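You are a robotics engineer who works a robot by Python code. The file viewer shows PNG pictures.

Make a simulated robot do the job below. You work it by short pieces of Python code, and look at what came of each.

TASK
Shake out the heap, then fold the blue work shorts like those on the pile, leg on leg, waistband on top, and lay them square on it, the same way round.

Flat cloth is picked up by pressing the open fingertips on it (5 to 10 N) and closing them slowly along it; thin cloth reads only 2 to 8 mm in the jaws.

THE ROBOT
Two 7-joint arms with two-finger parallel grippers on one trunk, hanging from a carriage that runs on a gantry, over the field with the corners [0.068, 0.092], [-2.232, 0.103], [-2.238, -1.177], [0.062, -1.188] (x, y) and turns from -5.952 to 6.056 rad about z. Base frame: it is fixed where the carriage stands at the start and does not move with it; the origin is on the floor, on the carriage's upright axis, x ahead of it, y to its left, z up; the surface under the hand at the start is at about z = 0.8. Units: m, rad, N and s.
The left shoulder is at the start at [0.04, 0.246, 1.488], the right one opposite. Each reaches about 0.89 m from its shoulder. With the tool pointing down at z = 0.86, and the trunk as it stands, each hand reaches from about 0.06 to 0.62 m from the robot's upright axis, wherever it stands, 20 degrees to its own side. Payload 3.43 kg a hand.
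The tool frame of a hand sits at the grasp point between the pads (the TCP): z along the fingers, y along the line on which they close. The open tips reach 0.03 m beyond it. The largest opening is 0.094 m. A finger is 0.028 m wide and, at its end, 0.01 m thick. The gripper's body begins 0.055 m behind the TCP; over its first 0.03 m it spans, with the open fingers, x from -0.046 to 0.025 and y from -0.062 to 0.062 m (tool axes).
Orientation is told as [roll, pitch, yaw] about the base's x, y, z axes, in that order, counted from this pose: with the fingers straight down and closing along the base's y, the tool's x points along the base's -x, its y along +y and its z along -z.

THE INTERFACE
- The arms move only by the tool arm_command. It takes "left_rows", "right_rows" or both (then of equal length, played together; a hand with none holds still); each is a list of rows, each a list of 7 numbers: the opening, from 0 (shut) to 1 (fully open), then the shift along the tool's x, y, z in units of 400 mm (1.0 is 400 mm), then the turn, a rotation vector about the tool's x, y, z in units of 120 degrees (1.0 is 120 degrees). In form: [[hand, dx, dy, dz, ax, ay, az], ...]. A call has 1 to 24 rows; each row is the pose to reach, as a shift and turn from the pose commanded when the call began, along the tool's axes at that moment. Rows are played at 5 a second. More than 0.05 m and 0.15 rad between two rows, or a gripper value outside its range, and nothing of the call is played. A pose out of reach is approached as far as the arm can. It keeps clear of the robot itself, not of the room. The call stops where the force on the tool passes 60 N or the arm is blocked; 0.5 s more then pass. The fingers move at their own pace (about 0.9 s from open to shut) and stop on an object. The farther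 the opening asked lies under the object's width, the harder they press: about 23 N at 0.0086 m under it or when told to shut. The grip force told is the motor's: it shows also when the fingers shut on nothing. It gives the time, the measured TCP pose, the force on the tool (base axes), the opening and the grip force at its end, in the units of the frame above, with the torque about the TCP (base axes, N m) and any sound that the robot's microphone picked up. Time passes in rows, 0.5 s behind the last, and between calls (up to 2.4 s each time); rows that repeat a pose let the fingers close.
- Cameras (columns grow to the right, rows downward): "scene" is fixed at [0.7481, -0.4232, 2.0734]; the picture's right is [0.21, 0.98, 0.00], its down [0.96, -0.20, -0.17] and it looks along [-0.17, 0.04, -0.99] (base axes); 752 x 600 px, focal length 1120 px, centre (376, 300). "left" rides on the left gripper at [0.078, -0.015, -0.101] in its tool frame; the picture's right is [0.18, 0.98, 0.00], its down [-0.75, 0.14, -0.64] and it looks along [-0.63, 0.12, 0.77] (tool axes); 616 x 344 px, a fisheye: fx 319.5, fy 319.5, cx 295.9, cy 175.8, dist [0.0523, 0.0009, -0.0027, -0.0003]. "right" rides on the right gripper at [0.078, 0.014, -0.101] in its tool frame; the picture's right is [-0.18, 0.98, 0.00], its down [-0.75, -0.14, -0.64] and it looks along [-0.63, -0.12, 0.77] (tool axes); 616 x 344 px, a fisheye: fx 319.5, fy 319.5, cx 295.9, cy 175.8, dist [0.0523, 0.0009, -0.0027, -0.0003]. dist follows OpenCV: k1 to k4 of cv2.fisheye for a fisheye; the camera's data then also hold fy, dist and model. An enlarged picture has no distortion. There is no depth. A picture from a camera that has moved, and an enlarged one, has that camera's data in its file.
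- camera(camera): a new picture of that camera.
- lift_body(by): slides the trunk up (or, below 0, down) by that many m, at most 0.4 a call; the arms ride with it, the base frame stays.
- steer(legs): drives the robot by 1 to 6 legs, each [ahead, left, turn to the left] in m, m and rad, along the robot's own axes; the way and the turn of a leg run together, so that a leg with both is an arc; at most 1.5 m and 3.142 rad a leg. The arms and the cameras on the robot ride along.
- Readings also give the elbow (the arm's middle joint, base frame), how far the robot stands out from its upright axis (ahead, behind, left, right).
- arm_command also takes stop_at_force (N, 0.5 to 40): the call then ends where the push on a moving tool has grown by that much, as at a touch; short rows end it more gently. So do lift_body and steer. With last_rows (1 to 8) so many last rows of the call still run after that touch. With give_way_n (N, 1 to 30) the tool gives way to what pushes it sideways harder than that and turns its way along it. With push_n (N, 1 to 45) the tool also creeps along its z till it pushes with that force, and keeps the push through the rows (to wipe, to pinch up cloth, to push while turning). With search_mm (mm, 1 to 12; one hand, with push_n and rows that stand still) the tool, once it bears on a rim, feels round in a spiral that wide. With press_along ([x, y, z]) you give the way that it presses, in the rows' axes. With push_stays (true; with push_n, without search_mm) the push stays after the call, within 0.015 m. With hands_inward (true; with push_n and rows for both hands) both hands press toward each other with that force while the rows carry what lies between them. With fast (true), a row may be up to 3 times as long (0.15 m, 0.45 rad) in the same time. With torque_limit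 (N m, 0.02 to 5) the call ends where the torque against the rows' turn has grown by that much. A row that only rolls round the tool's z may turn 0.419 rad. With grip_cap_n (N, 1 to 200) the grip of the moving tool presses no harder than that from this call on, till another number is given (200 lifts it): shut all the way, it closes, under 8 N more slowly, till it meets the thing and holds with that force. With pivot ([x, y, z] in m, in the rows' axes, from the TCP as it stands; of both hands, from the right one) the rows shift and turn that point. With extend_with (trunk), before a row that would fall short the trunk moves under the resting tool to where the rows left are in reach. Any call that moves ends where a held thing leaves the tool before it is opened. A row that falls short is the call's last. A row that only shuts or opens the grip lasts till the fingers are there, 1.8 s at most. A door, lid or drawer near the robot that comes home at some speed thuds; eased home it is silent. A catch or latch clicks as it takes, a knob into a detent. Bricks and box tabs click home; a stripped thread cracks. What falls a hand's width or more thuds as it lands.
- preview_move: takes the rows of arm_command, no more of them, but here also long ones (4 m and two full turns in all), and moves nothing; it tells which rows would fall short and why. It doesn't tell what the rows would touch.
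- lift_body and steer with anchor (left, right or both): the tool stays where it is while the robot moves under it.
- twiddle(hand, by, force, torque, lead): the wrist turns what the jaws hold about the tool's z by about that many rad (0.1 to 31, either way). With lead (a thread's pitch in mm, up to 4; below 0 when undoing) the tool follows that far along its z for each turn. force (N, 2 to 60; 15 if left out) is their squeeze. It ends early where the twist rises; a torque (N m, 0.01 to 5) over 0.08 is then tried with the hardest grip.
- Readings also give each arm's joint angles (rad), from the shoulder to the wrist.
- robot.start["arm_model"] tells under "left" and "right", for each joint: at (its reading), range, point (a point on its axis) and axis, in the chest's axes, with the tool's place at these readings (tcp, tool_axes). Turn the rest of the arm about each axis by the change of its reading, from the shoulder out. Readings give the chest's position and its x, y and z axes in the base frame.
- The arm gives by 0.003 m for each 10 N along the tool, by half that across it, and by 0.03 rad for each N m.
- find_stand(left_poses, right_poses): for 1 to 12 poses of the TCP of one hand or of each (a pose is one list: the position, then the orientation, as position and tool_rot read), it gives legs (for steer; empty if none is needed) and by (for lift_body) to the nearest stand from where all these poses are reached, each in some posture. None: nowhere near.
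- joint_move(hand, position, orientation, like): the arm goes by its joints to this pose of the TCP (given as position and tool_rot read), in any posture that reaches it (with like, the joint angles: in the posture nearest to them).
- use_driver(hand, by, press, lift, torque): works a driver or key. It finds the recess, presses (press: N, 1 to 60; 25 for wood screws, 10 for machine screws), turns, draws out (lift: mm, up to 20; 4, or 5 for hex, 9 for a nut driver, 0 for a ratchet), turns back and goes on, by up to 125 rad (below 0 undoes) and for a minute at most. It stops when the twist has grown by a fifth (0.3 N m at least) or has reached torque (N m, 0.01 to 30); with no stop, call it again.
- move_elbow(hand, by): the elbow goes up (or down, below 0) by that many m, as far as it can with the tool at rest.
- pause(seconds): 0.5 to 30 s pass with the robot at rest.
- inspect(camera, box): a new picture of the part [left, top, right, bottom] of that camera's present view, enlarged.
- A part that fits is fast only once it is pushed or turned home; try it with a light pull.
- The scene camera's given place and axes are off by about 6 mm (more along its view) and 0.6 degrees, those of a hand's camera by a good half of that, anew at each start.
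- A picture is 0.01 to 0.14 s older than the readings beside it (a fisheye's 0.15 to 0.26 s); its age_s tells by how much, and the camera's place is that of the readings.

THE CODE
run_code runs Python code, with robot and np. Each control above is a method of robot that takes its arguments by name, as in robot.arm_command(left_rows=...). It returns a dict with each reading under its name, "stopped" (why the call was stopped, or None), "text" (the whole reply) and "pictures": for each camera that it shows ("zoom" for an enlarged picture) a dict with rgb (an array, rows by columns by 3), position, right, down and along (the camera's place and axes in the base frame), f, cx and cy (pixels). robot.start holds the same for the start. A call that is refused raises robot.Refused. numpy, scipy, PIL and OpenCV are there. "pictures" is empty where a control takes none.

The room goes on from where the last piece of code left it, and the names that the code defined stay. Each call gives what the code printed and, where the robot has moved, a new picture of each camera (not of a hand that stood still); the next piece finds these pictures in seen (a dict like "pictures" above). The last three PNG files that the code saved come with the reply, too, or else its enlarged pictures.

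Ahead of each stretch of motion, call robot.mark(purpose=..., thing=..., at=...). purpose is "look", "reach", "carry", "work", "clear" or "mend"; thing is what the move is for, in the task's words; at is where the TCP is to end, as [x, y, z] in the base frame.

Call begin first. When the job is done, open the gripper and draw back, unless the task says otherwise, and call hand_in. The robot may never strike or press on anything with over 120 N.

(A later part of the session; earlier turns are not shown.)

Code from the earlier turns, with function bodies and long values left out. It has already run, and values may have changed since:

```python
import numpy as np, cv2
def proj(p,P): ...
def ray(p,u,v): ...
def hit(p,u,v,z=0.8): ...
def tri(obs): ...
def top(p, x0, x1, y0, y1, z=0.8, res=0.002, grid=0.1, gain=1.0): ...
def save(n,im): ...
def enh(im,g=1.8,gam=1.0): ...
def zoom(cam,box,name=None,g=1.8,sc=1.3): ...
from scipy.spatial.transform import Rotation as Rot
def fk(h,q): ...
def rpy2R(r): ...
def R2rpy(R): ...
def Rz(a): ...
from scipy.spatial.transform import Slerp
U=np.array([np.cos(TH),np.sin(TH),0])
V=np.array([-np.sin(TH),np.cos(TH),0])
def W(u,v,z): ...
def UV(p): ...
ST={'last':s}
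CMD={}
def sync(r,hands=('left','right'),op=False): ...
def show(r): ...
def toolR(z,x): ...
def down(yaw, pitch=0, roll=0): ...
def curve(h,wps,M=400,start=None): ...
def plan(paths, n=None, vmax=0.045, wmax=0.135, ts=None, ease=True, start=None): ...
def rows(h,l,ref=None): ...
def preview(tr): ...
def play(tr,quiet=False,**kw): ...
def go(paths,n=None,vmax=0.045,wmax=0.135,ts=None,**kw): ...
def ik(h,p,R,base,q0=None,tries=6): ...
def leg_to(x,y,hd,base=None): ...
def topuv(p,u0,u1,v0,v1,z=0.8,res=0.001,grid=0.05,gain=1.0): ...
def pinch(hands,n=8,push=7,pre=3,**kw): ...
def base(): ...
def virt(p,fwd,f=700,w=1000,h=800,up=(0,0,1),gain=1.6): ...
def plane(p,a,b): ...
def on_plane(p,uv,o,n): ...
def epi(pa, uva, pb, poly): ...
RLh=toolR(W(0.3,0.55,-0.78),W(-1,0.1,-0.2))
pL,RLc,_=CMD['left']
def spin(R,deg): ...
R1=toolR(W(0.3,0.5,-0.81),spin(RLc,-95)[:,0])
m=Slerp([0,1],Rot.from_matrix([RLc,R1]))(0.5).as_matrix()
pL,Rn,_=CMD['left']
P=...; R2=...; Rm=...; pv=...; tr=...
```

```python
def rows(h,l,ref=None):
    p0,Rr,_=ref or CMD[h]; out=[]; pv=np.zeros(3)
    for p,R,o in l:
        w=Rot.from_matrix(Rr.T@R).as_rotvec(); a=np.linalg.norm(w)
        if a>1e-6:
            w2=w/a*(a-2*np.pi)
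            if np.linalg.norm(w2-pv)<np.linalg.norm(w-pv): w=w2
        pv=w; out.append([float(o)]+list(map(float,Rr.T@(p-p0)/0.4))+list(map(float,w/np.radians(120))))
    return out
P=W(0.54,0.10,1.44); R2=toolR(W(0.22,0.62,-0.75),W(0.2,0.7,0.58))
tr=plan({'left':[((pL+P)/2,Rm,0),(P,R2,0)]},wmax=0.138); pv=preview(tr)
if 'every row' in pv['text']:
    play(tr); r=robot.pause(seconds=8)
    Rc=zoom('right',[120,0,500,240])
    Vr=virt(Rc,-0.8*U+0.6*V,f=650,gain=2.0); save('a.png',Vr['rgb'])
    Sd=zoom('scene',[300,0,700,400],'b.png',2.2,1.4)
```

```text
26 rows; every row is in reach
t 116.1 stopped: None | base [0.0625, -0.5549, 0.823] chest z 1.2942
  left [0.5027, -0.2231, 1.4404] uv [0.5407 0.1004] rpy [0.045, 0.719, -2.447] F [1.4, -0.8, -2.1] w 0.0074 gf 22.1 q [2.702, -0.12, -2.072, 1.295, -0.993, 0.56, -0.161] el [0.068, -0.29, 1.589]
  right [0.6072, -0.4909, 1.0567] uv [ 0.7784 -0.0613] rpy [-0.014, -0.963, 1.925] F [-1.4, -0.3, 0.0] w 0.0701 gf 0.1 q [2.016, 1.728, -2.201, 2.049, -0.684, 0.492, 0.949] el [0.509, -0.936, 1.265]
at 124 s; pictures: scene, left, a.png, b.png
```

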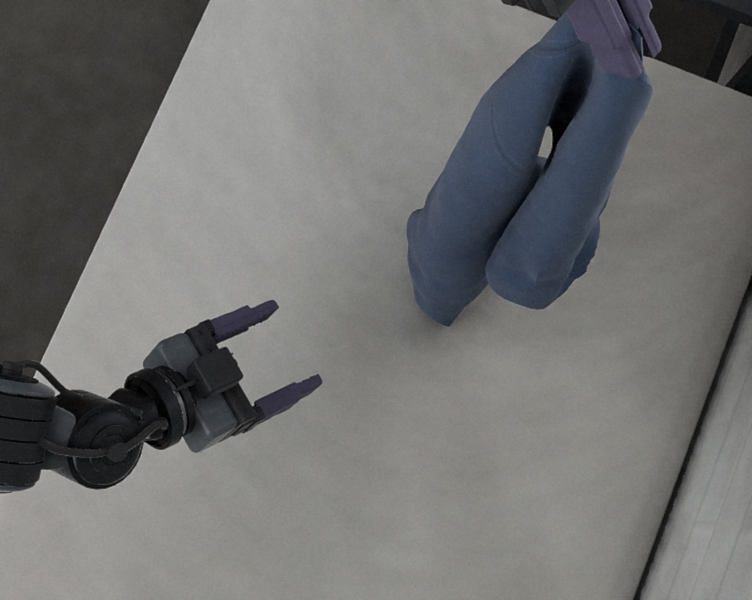

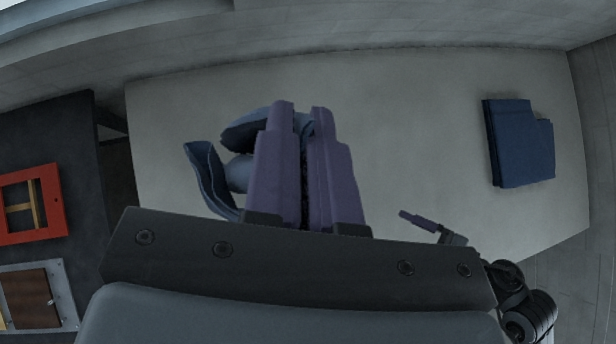

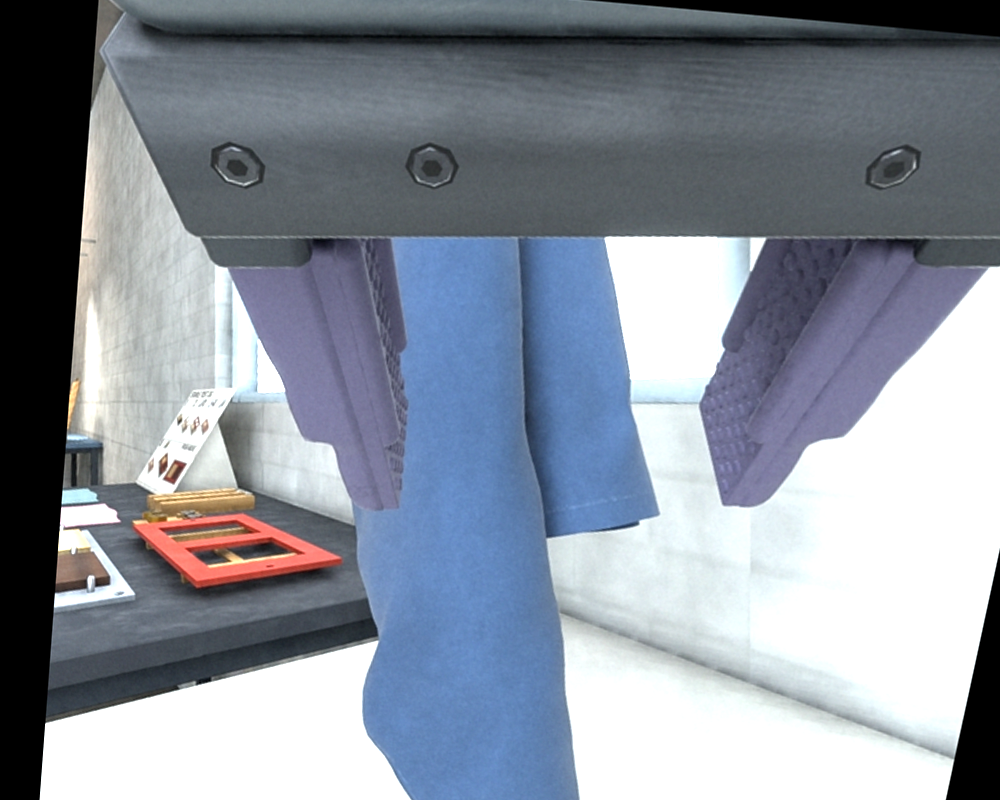

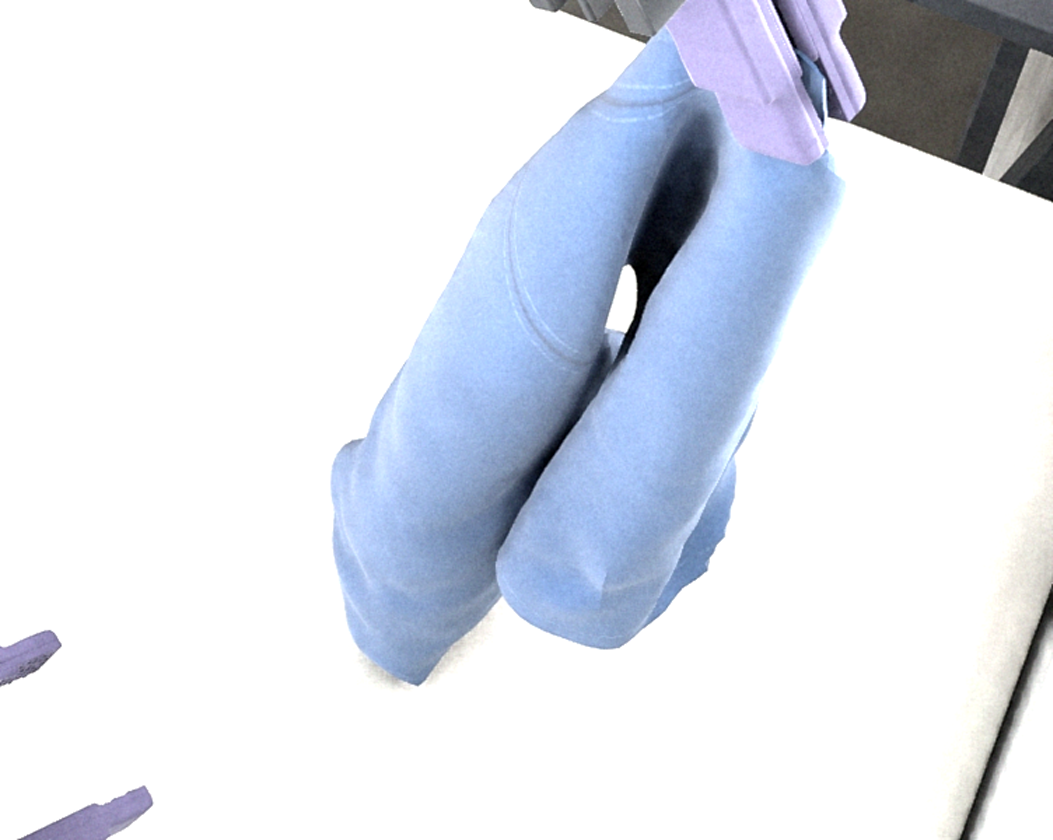

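```python
Lg=zoom('left',[160,90,290,230],'a.png',2.2,1.4)
LP=zoom('left',[465,85,575,200],'b.png',2.0,1.4)
save('c.png',topuv(LP,1.13,1.60,-0.15,0.30,z=0.84,res=0.0006,gain=2.0))
for t in [0.25,0.3,0.35,0.4,0.45]:
    Lfull=seen['left']; print(t,UV(Lfull['position']+t*ray(Lfull,184,145)),UV(Lfull['position']+t*ray(Lfull,210,143)))
```

```text
0.25 [0.4764 0.1307 1.3224] [0.4962 0.1293 1.3196]
0.3 [0.4679 0.1372 1.2736] [0.4917 0.1355 1.2702]
0.35 [0.4594 0.1437 1.2248] [0.4871 0.1418 1.2208]
0.4 [0.4508 0.1503 1.1759] [0.4825 0.148  1.1714]
0.45 [0.4423 0.1568 1.1271] [0.4779 0.1543 1.122 ]
at 124 s; pictures: a.png, b.png, c.png
```

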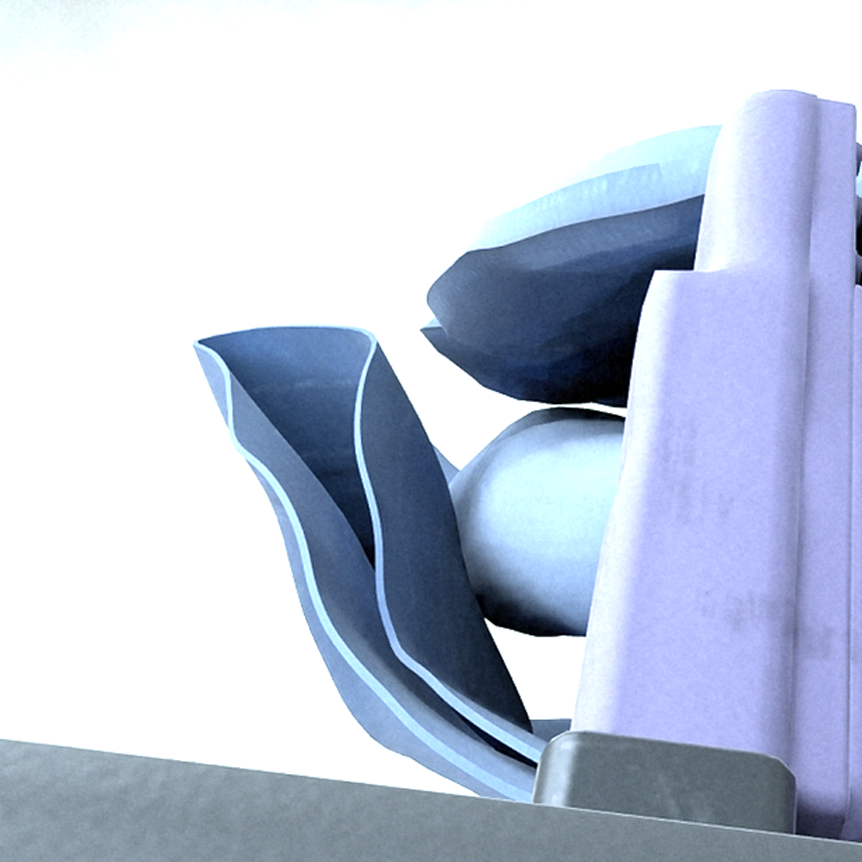

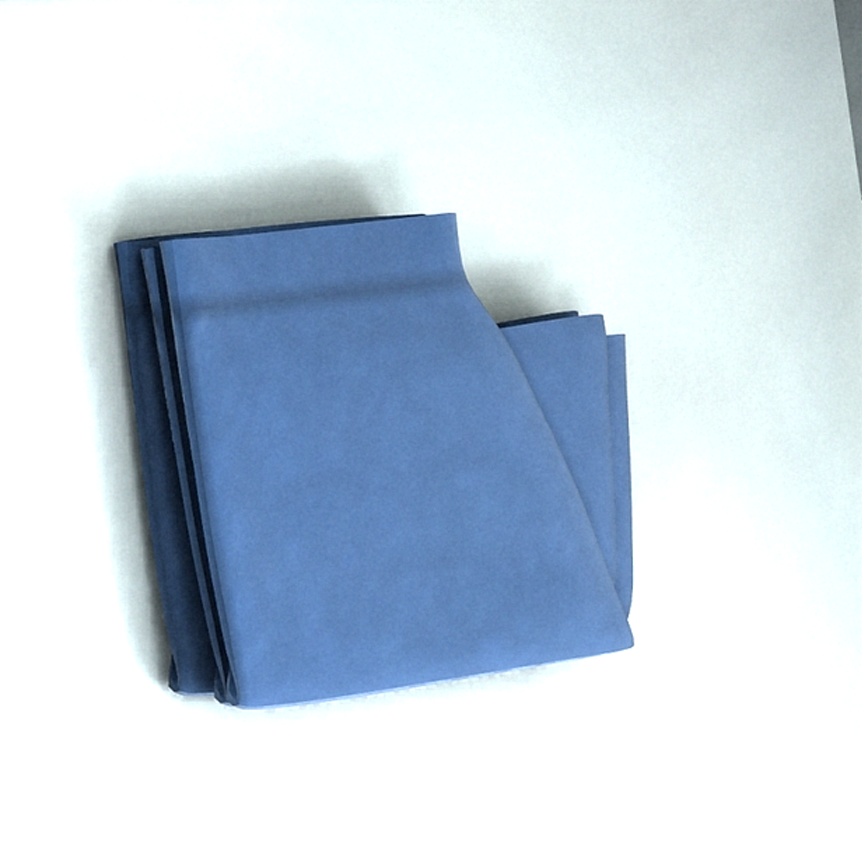

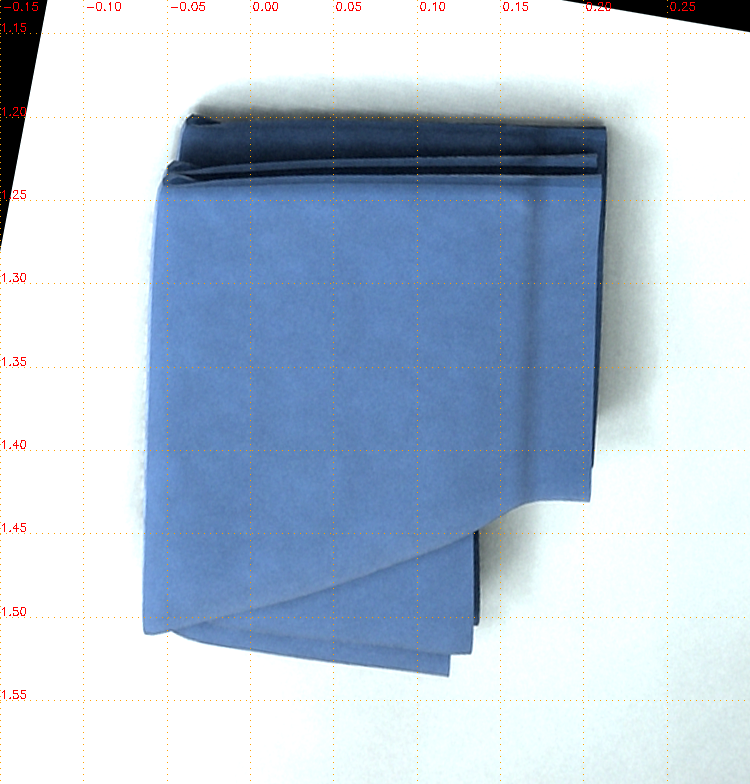

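```python
r=robot.lift_body(by=0.15); sync(r); show(r)
pL,Rn,_=CMD['left']
for P,z2 in [(W(0.54,0.08,1.53),W(0.2,0.25,-0.95)),(W(0.54,0.08,1.53),W(0.25,0.35,-0.9))]:
    R3=toolR(z2,W(1,-0.1,0.3))
    tr=plan({'left':[(P,R3,0)]},wmax=0.1); pv=preview(tr)
```

```text
t 126.5 stopped: None | base [0.0625, -0.5549, 0.823] chest z 1.4449
  left [0.5027, -0.2232, 1.5898] uv [0.5408 0.1003] rpy [0.047, 0.717, -2.445] F [-1.3, -1.2, -2.6] w 0.0074 gf 21.1 q [2.702, -0.119, -2.073, 1.3, -0.99, 0.56, -0.155] el [0.067, -0.29, 1.74]
  right [0.6073, -0.4917, 1.2056] uv [ 0.7789 -0.0619] rpy [-0.012, -0.963, 1.923] F [-2.9, -0.6, -1.1] w 0.0701 gf 0.1 q [1.967, 1.723, -2.168, 2.047, -0.67, 0.494, 0.949] el [0.509, -0.936, 1.419]
15 rows; every row is in reach
15 rows; every row is in reach
at 127 s; pictures: scene, right, left
```

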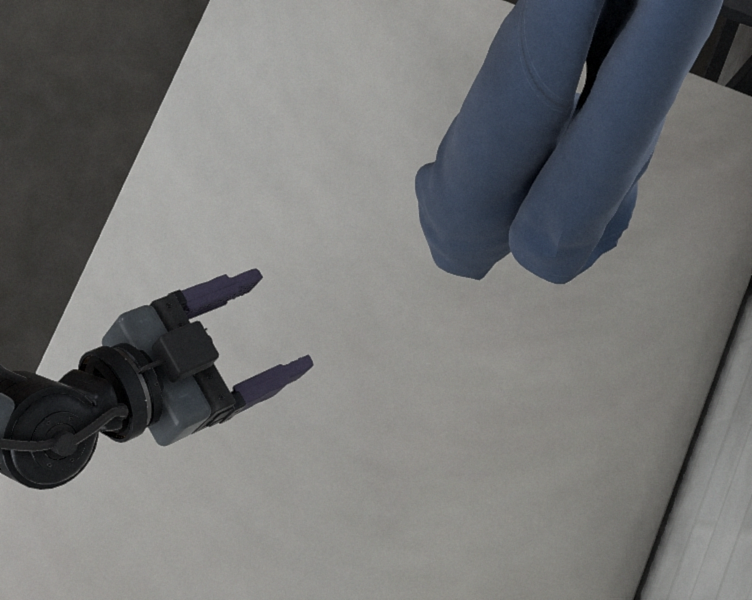

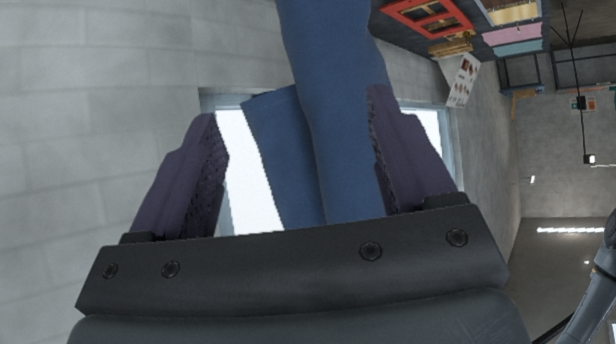

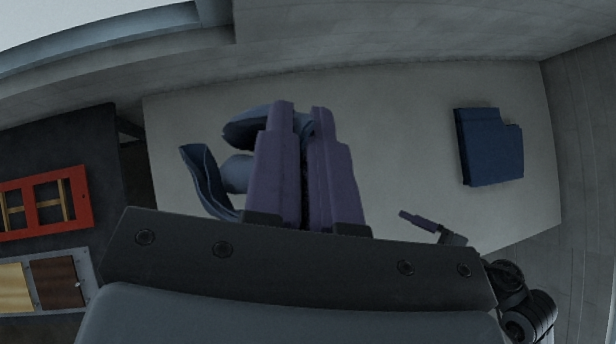

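```python
ok=None
for P,z2,az in [(W(0.54,0.08,1.53),W(0.1,0.1,-1),-75),(W(0.54,0.08,1.53),W(0.15,0.15,-1),-70),(W(0.54,0.08,1.53),W(0.2,0.2,-1),-60)]:
    Rm=toolR(W(0.2,0.22,-0.95),W(1,0,0.2)); R3=toolR(z2,W(np.cos(np.radians(az)),np.sin(np.radians(az)),0))
    tr=plan({'left':[((P+pL)/2,Rm,0),(P,R3,0)]},wmax=0.125); pv=preview(tr)
    if 'every row' in pv['text']: ok=1; break
if ok:
    play(tr); r=robot.pause(seconds=10)
    Rc=zoom('right',[120,0,500,240])
    Vr=virt(Rc,-0.8*U+0.6*V,f=650,gain=2.0); save('a.png',Vr['rgb'])
    Sd=zoom('scene',[300,0,700,400],'b.png',2.2,1.4)
```

```text
22 rows; left hand would fall short: row 14, 15, 16, 17, 18, 19, 20, 21, 22 (row 14: the arm would meet the robot's body; short by 0.002 m and 0.07 rad; the last pose is in reach with the trunk moved by -0.05 m; with extend_with the robot looks for a place from which the rows are in reach)
21 rows; left hand would fall short: row 18, 19, 20, 21 (row 18: the arm would meet the robot's body; short by 0.002 m and 0.07 rad; the last pose is in reach with the trunk moved by -0.05 m; with extend_with the robot looks for a place from which the rows are in reach)
20 rows; every row is in reach
t 132.8 stopped: None | base [0.0625, -0.5549, 0.823] chest z 1.4439
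  left [0.4897, -0.2386, 1.5302] uv [0.5388 0.0803] rpy [-0.269, -0.07, 1.51] F [2.2, 2.2, -3.7] w 0.007 gf 21.2 q [2.627, -0.187, -2.244, 1.168, -0.803, 1.084, -2.417] el [0.097, -0.286, 1.72]
  right [0.6072, -0.4914, 1.2063] uv [ 0.7787 -0.0617] rpy [-0.014, -0.963, 1.925] F [-3.2, 0.6, -1.4] w 0.0701 gf 0.0 q [1.969, 1.724, -2.162, 2.049, -0.674, 0.496, 0.951] el [0.509, -0.937, 1.418]
at 143 s; pictures: scene, left, a.png, b.png
```

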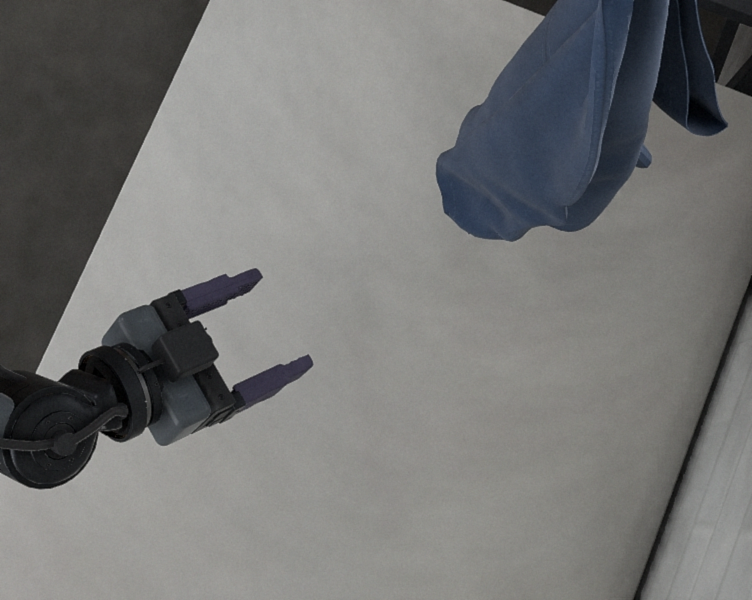

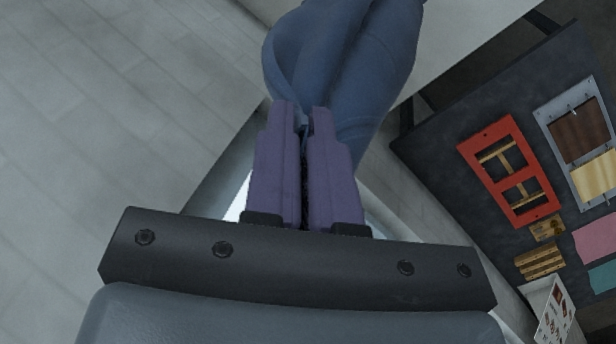

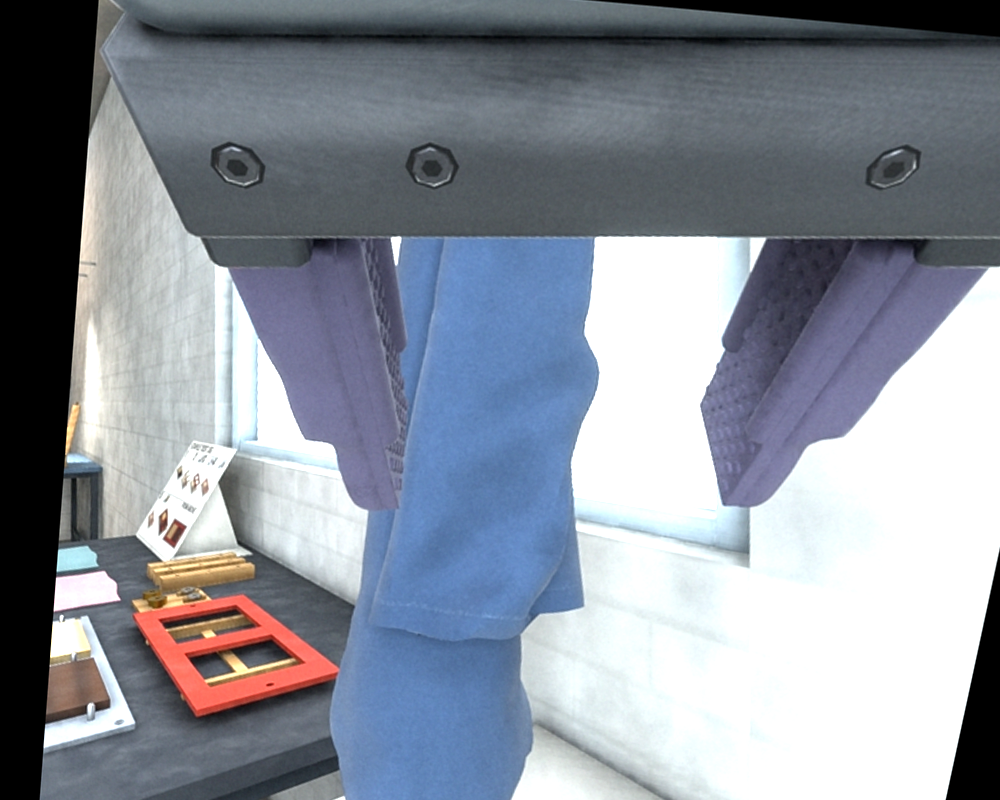

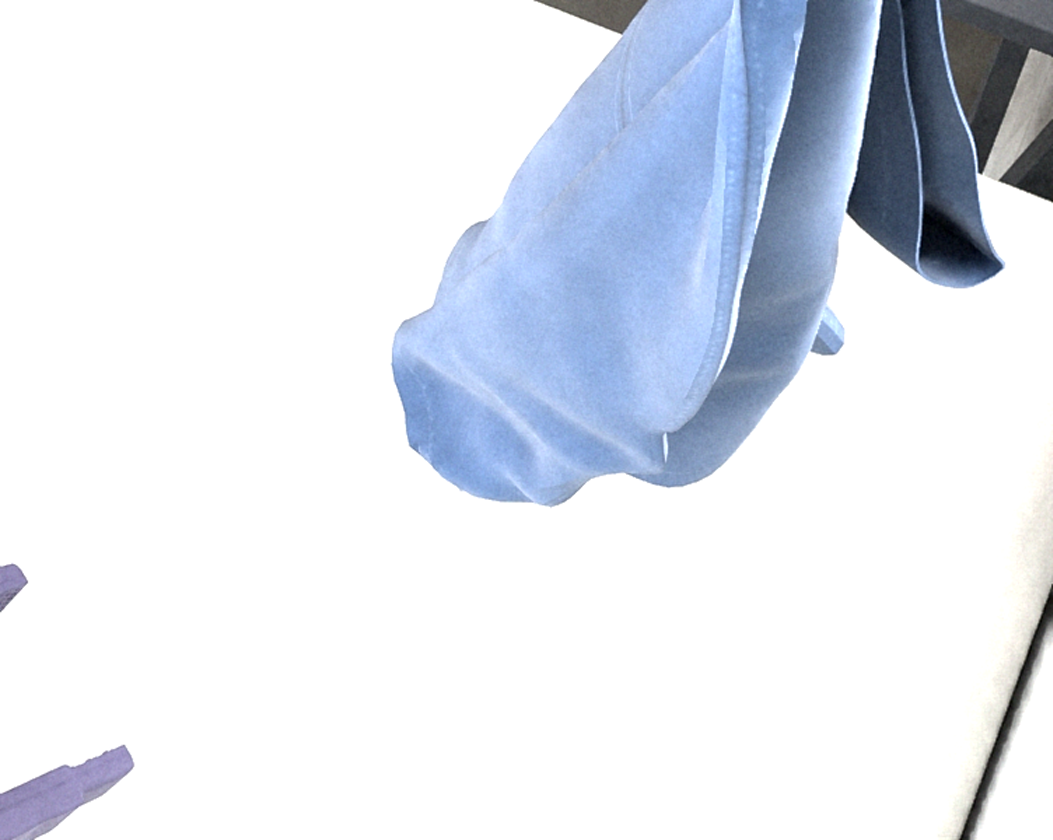

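```python
Sc=seen['scene']
for z in [1.2,1.25,1.3]: print(UV(hit(Sc,726,126,z)),UV(hit(Sc,690,128,z)))
pL,Rn,_=CMD['left']; ok=None
for P,z2,az in [(W(0.55,-0.02,1.52),W(0.25,-0.03,-1),-105),(W(0.55,-0.02,1.52),W(0.3,0.0,-1),-95),(W(0.55,-0.02,1.52),W(0.35,0.05,-1),-90),(W(0.55,-0.02,1.52),W(0.45,0.0,-1),-90)]:
    R3=toolR(z2,W(np.cos(np.radians(az)),np.sin(np.radians(az)),0))
    tr=plan({'left':[(P,R3,0)]},wmax=0.06,vmax=0.015); pv=preview(tr)
    if 'every row' in pv['text']: ok=1; break
for Rr_ in [down(135,58),down(145,58)]:
    print(ik('right',W(0.86,0.06,1.24),Rr_,base(),ST['last']['right_joint angles']))
    preview(plan({'right':[(W(0.86,0.06,1.24),Rr_,0.75)]}))
```

```text
[0.4754 0.2246 1.2   ] [0.4882 0.1981 1.2   ]
[0.4972 0.216  1.25  ] [0.5093 0.191  1.25  ]
[0.519  0.2074 1.3   ] [0.5304 0.1839 1.3   ]
15 rows; every row is in reach
(np.float64(0.0), array([ 1.96,  1.04, -2.42,  1.18, -0.5 ,  1.33,  0.73]))
5 rows; every row is in reach
(np.float64(0.0), array([ 1.94,  0.91, -2.56,  1.06, -0.33,  1.52,  0.73]))
7 rows; every row is in reach
at 145 s; pictures: scene
```

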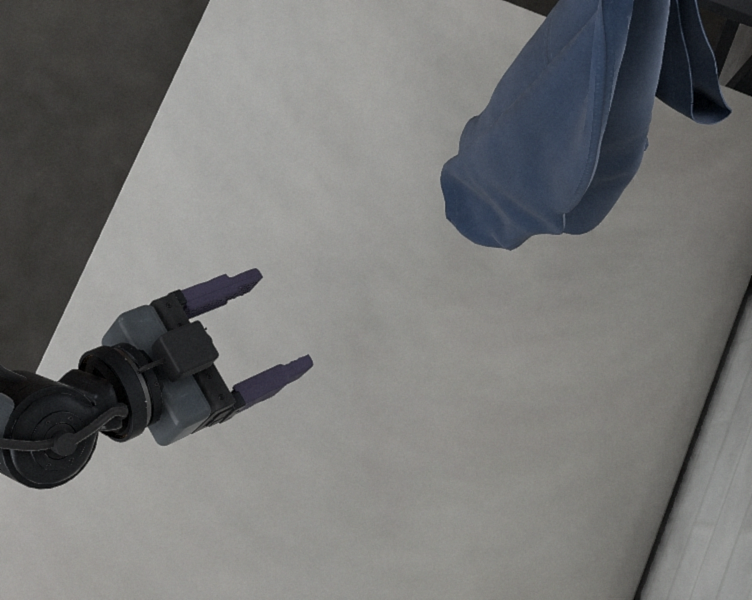

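```python
robot.mark(purpose='reach',thing='second waistband corner of the shorts',at=list(map(float,W(0.63,0.08,1.24))))
tr=plan({'left':[(P,R3,0)],'right':[(W(0.82,0.09,1.24),down(150,58),0.75)]},wmax=0.06,vmax=0.015); pv=preview(tr)
if 'every row' in pv['text']:
    play(tr); r=robot.pause(seconds=15)
    Rc=zoom('right',[120,0,500,240]); Sd=zoom('scene',[300,0,700,400],'b.png',2.2,1.4)
    Vr=virt(Rc,-U,f=650,gain=2.0); save('a.png',Vr['rgb'])
```

```text
15 rows; every row is in reach
t 148.4 stopped: None | base [0.0625, -0.5549, 0.823] chest z 1.4439
  left [0.4417, -0.3273, 1.5198] uv [ 0.5494 -0.02  ] rpy [-0.239, -0.035, 0.719] F [0.9, 2.3, -2.8] w 0.007 gf 20.9 q [2.698, -0.063, -2.135, 1.433, -0.518, 1.152, -2.817] el [0.055, -0.274, 1.741]
  right [0.7264, -0.3894, 1.2409] uv [0.8193 0.0898] rpy [-0.005, -1.009, 2.623] F [-0.4, -1.4, 1.8] w 0.0701 gf 0.1 q [1.85, 0.752, -2.456, 0.93, -0.635, 1.574, 0.464] el [0.607, -0.652, 1.492]
at 164 s; pictures: scene, right, left, b.png, a.png
```

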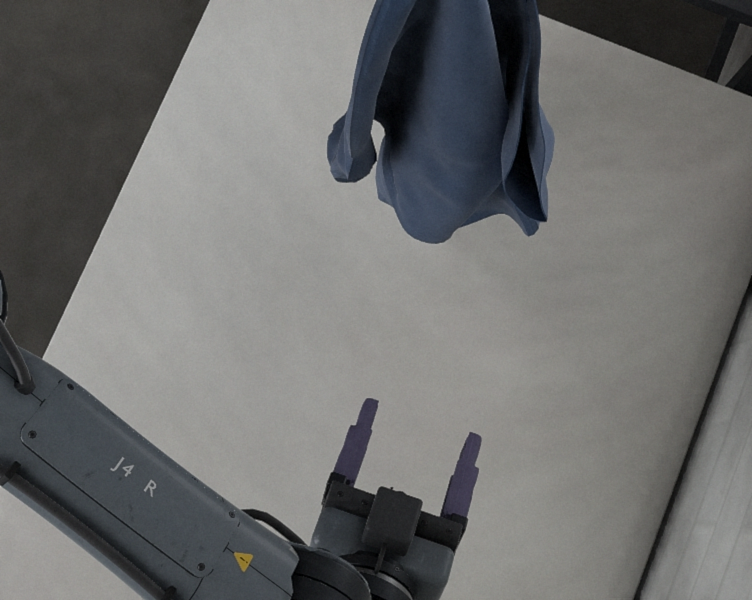

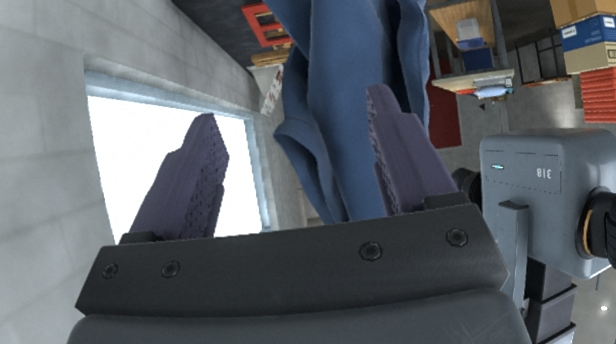

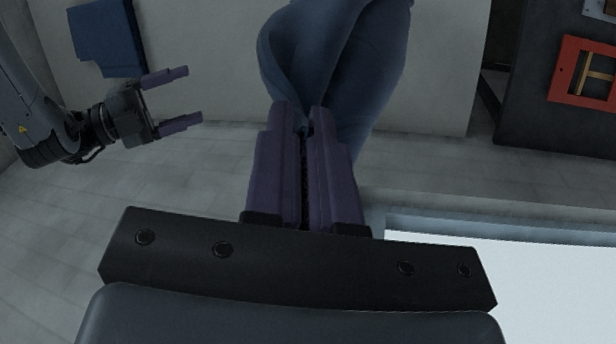

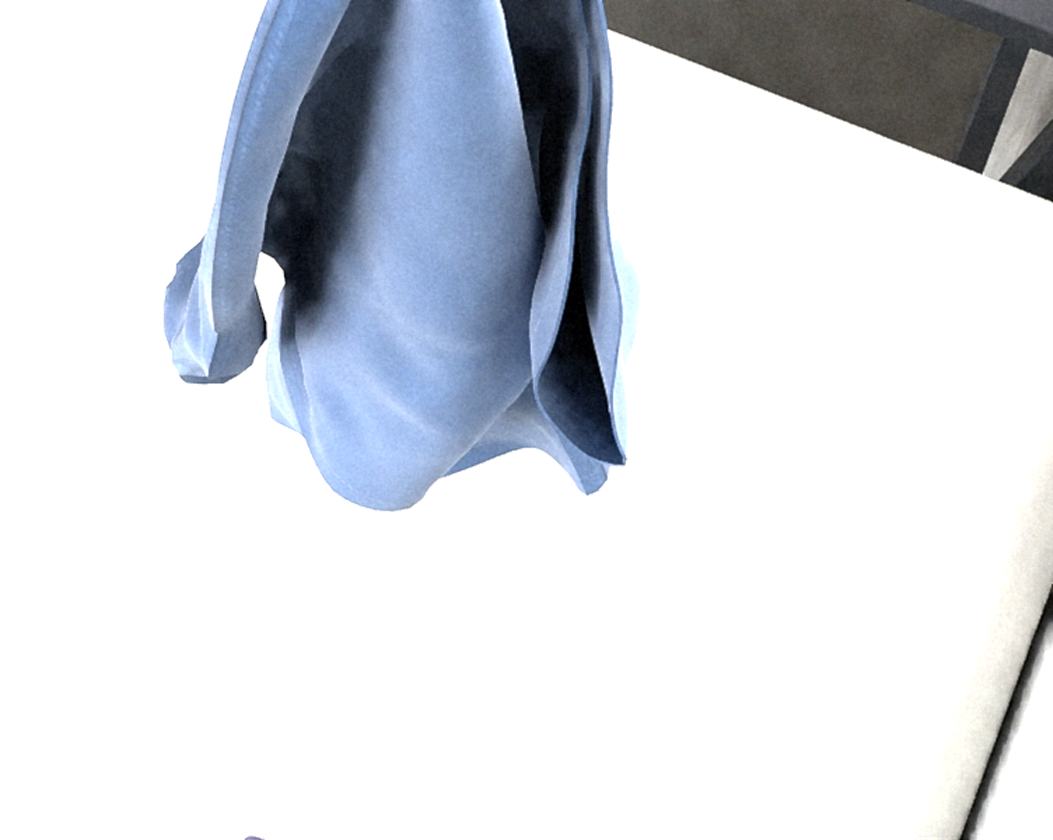

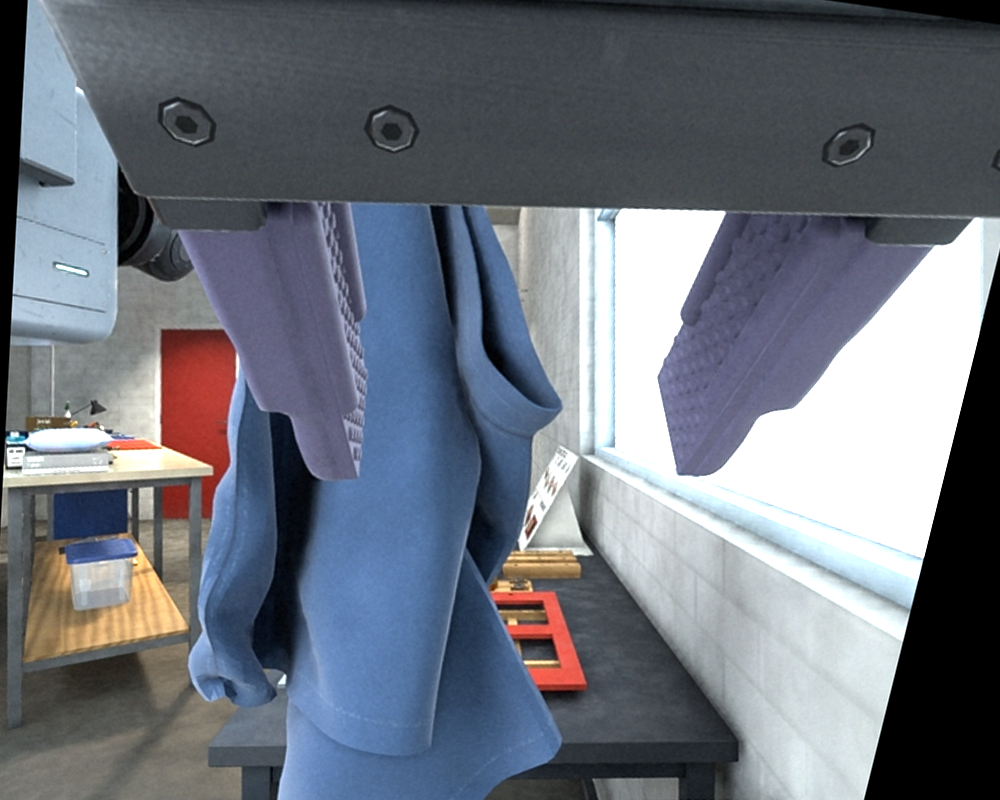

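```python
C,e=tri([(Vr,561,405),(Sd,625/1.4,463/1.4)]); print('corner',UV(C),e)
pA=np.array([(625,463),(615,420),(620,330),(612,260),(608,180),(610,80),(600,10)])/1.4
pB=np.array([(625,463),(580,448),(545,415),(535,385),(560,320),(575,260),(577,180),(590,90),(585,10)])/1.4
for uv in [(548,372),(525,325),(510,270),(490,220)]:
    X,d=epi(Vr,uv,Sd,pA); print('outer',UV(X),d)
for uv in [(535,404),(505,385),(487,355),(483,300),(475,240)]:
    X,d=epi(Vr,uv,Sd,pB); print('inner',UV(X),d)
print(UV(Vr['position']), UV(ray(Vr,530,435)), UV(ray(Vr,528,540)))
Rd=zoom('right',[255,90,355,200],'a.png',2.2,1.4)
Se=zoom('scene',[470,100,580,250],'b.png',2.6,1.4)
```

```text
corner [0.6122 0.1171 1.2256] [array([-0.1,  0. ]), array([0. , 0.1])]
outer [0.6087 0.1107 1.2428] 0.2
outer [0.5916 0.0994 1.2692] 0.5
outer [0.5837 0.0913 1.3009] 0.3
outer [0.5731 0.08   1.3317] 0.1
inner [0.613  0.1037 1.2261] 0.3
inner [0.6116 0.0883 1.2359] 0.3
inner [0.6094 0.079  1.2516] 0.2
inner [0.6155 0.0771 1.2792] 0.2
inner [0.5792 0.0716 1.3187] 0.2
[0.947  0.0857 1.2282] [-0.9975  0.046  -0.0537] [-0.9767  0.0421 -0.2104]
at 166 s; pictures: a.png, b.png
```

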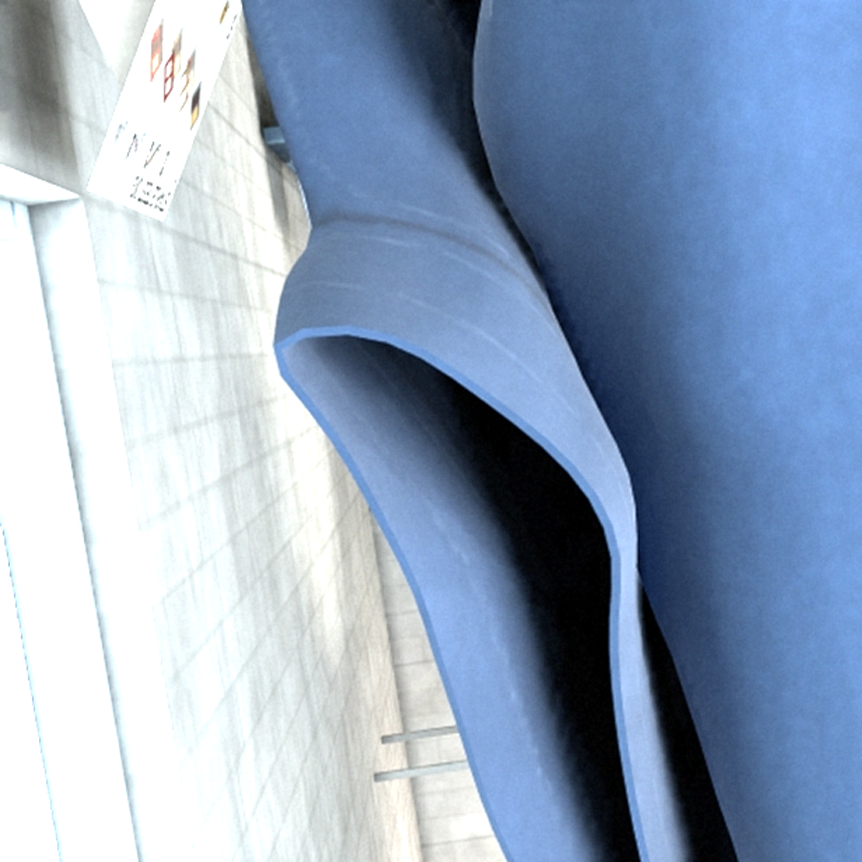

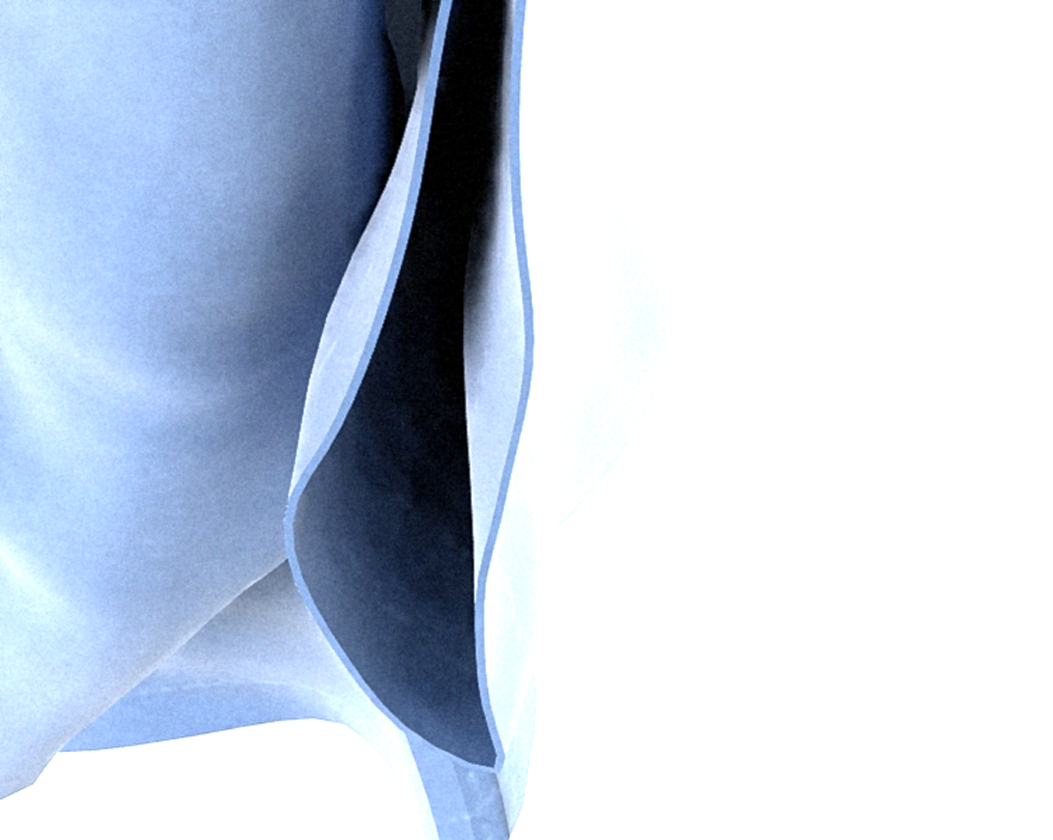

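```python
a_=W(-0.26,-0.6,0.75); b_=W(-0.82,-0.37,-0.44); n_=np.cross(a_,b_); n_/=np.linalg.norm(n_)
Gc=C+0.017*a_+0.012*b_+0.004*n_; RR2=toolR(W(-0.87,-0.25,-0.42),-a_)
P2=Gc-0.07*RR2[:,2]
print(UV(Gc),UV(n_),ik('right',Gc,RR2,base(),ST['last']['right_joint angles']))
preview(plan({'right':[(P2,RR2,0.56),(Gc,RR2,0.56)]},vmax=0.03,wmax=0.11))
tr=plan({'right':[(P2,RR2,0.56)]},vmax=0.03,wmax=0.11); pv=preview(tr)
if 'every row' in pv['text']:
    play(tr); Re=zoom('right',[150,0,450,230],'a.png',2.2,1.4); Sf=zoom('scene',[450,100,630,330],'b.png',2.3,1.3)
```

```text
[0.6002 0.0995 1.2315] [ 0.5465 -0.7361 -0.3994] (np.float64(0.0), array([ 1.72,  0.66, -2.14,  1.26, -0.39,  1.31,  0.3 ]))
10 rows; every row is in reach
8 rows; every row is in reach
t 167.7 stopped: None | base [0.0625, -0.5549, 0.823] chest z 1.4439
  left [0.4418, -0.3271, 1.5198] uv [ 0.5494 -0.0198] rpy [-0.239, -0.035, 0.721] F [2.8, 4.3, -3.3] w 0.007 gf 20.9 q [2.698, -0.063, -2.135, 1.431, -0.52, 1.152, -2.815] el [0.056, -0.274, 1.741]
  right [0.6112, -0.2772, 1.2617] uv [0.6608 0.1172] rpy [-0.824, -0.897, -2.515] F [1.5, 0.0, 2.2] w 0.0523 gf 0.0 q [1.784, 0.634, -2.231, 1.082, -0.424, 1.513, 0.23] el [0.599, -0.607, 1.486]
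at 168 s; pictures: scene, right, a.png, b.png
```

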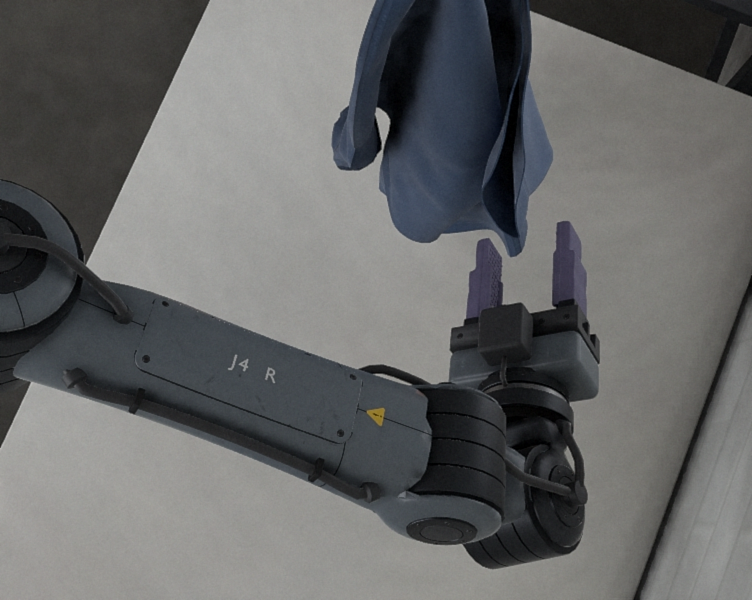

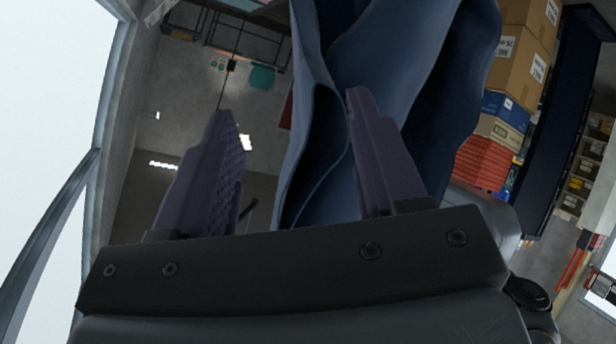

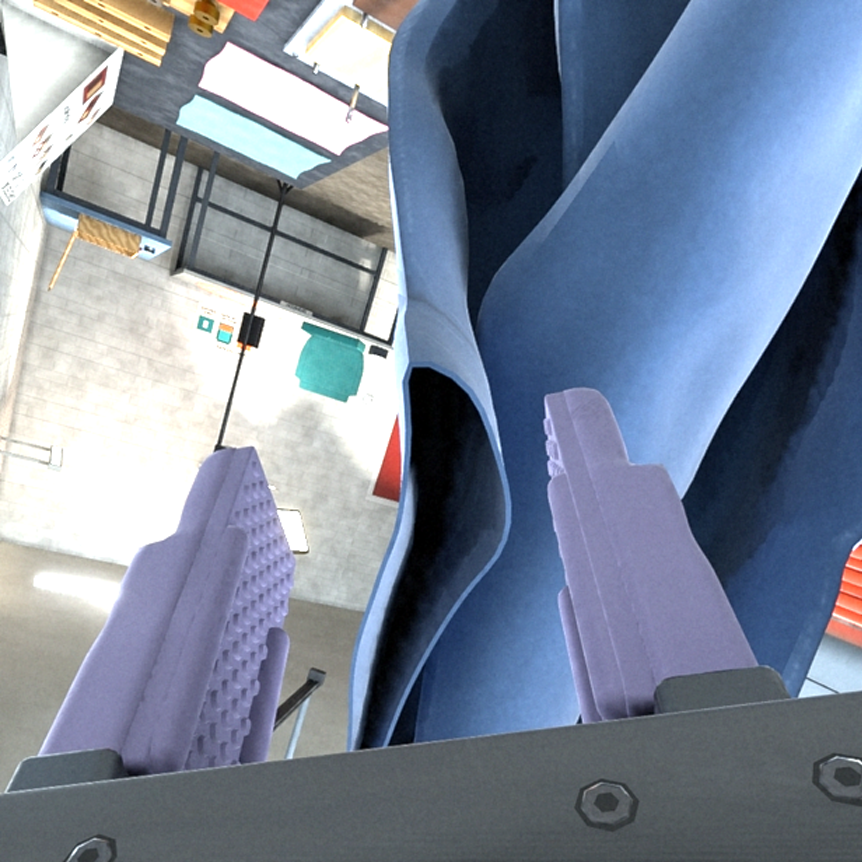

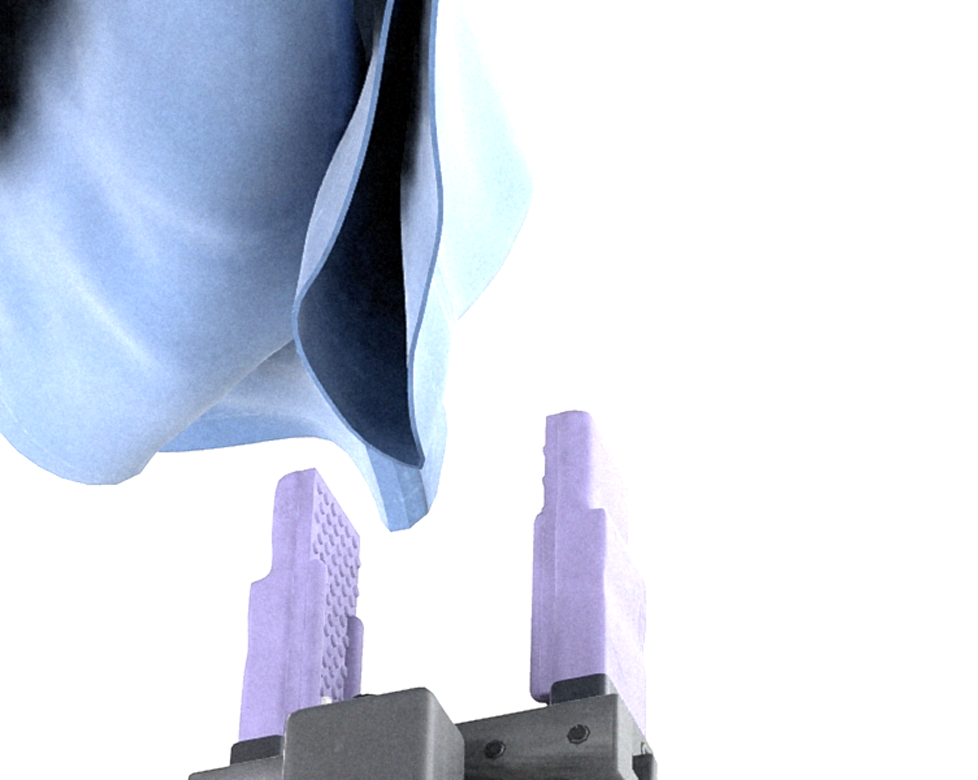

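```python
robot.pause(seconds=15)
Re=zoom('right',[150,0,450,230],'a.png',2.2,1.4); Sf=zoom('scene',[450,100,630,330],'b.png',2.3,1.3)
```

```text
at 184 s; pictures: scene, a.png, b.png
```

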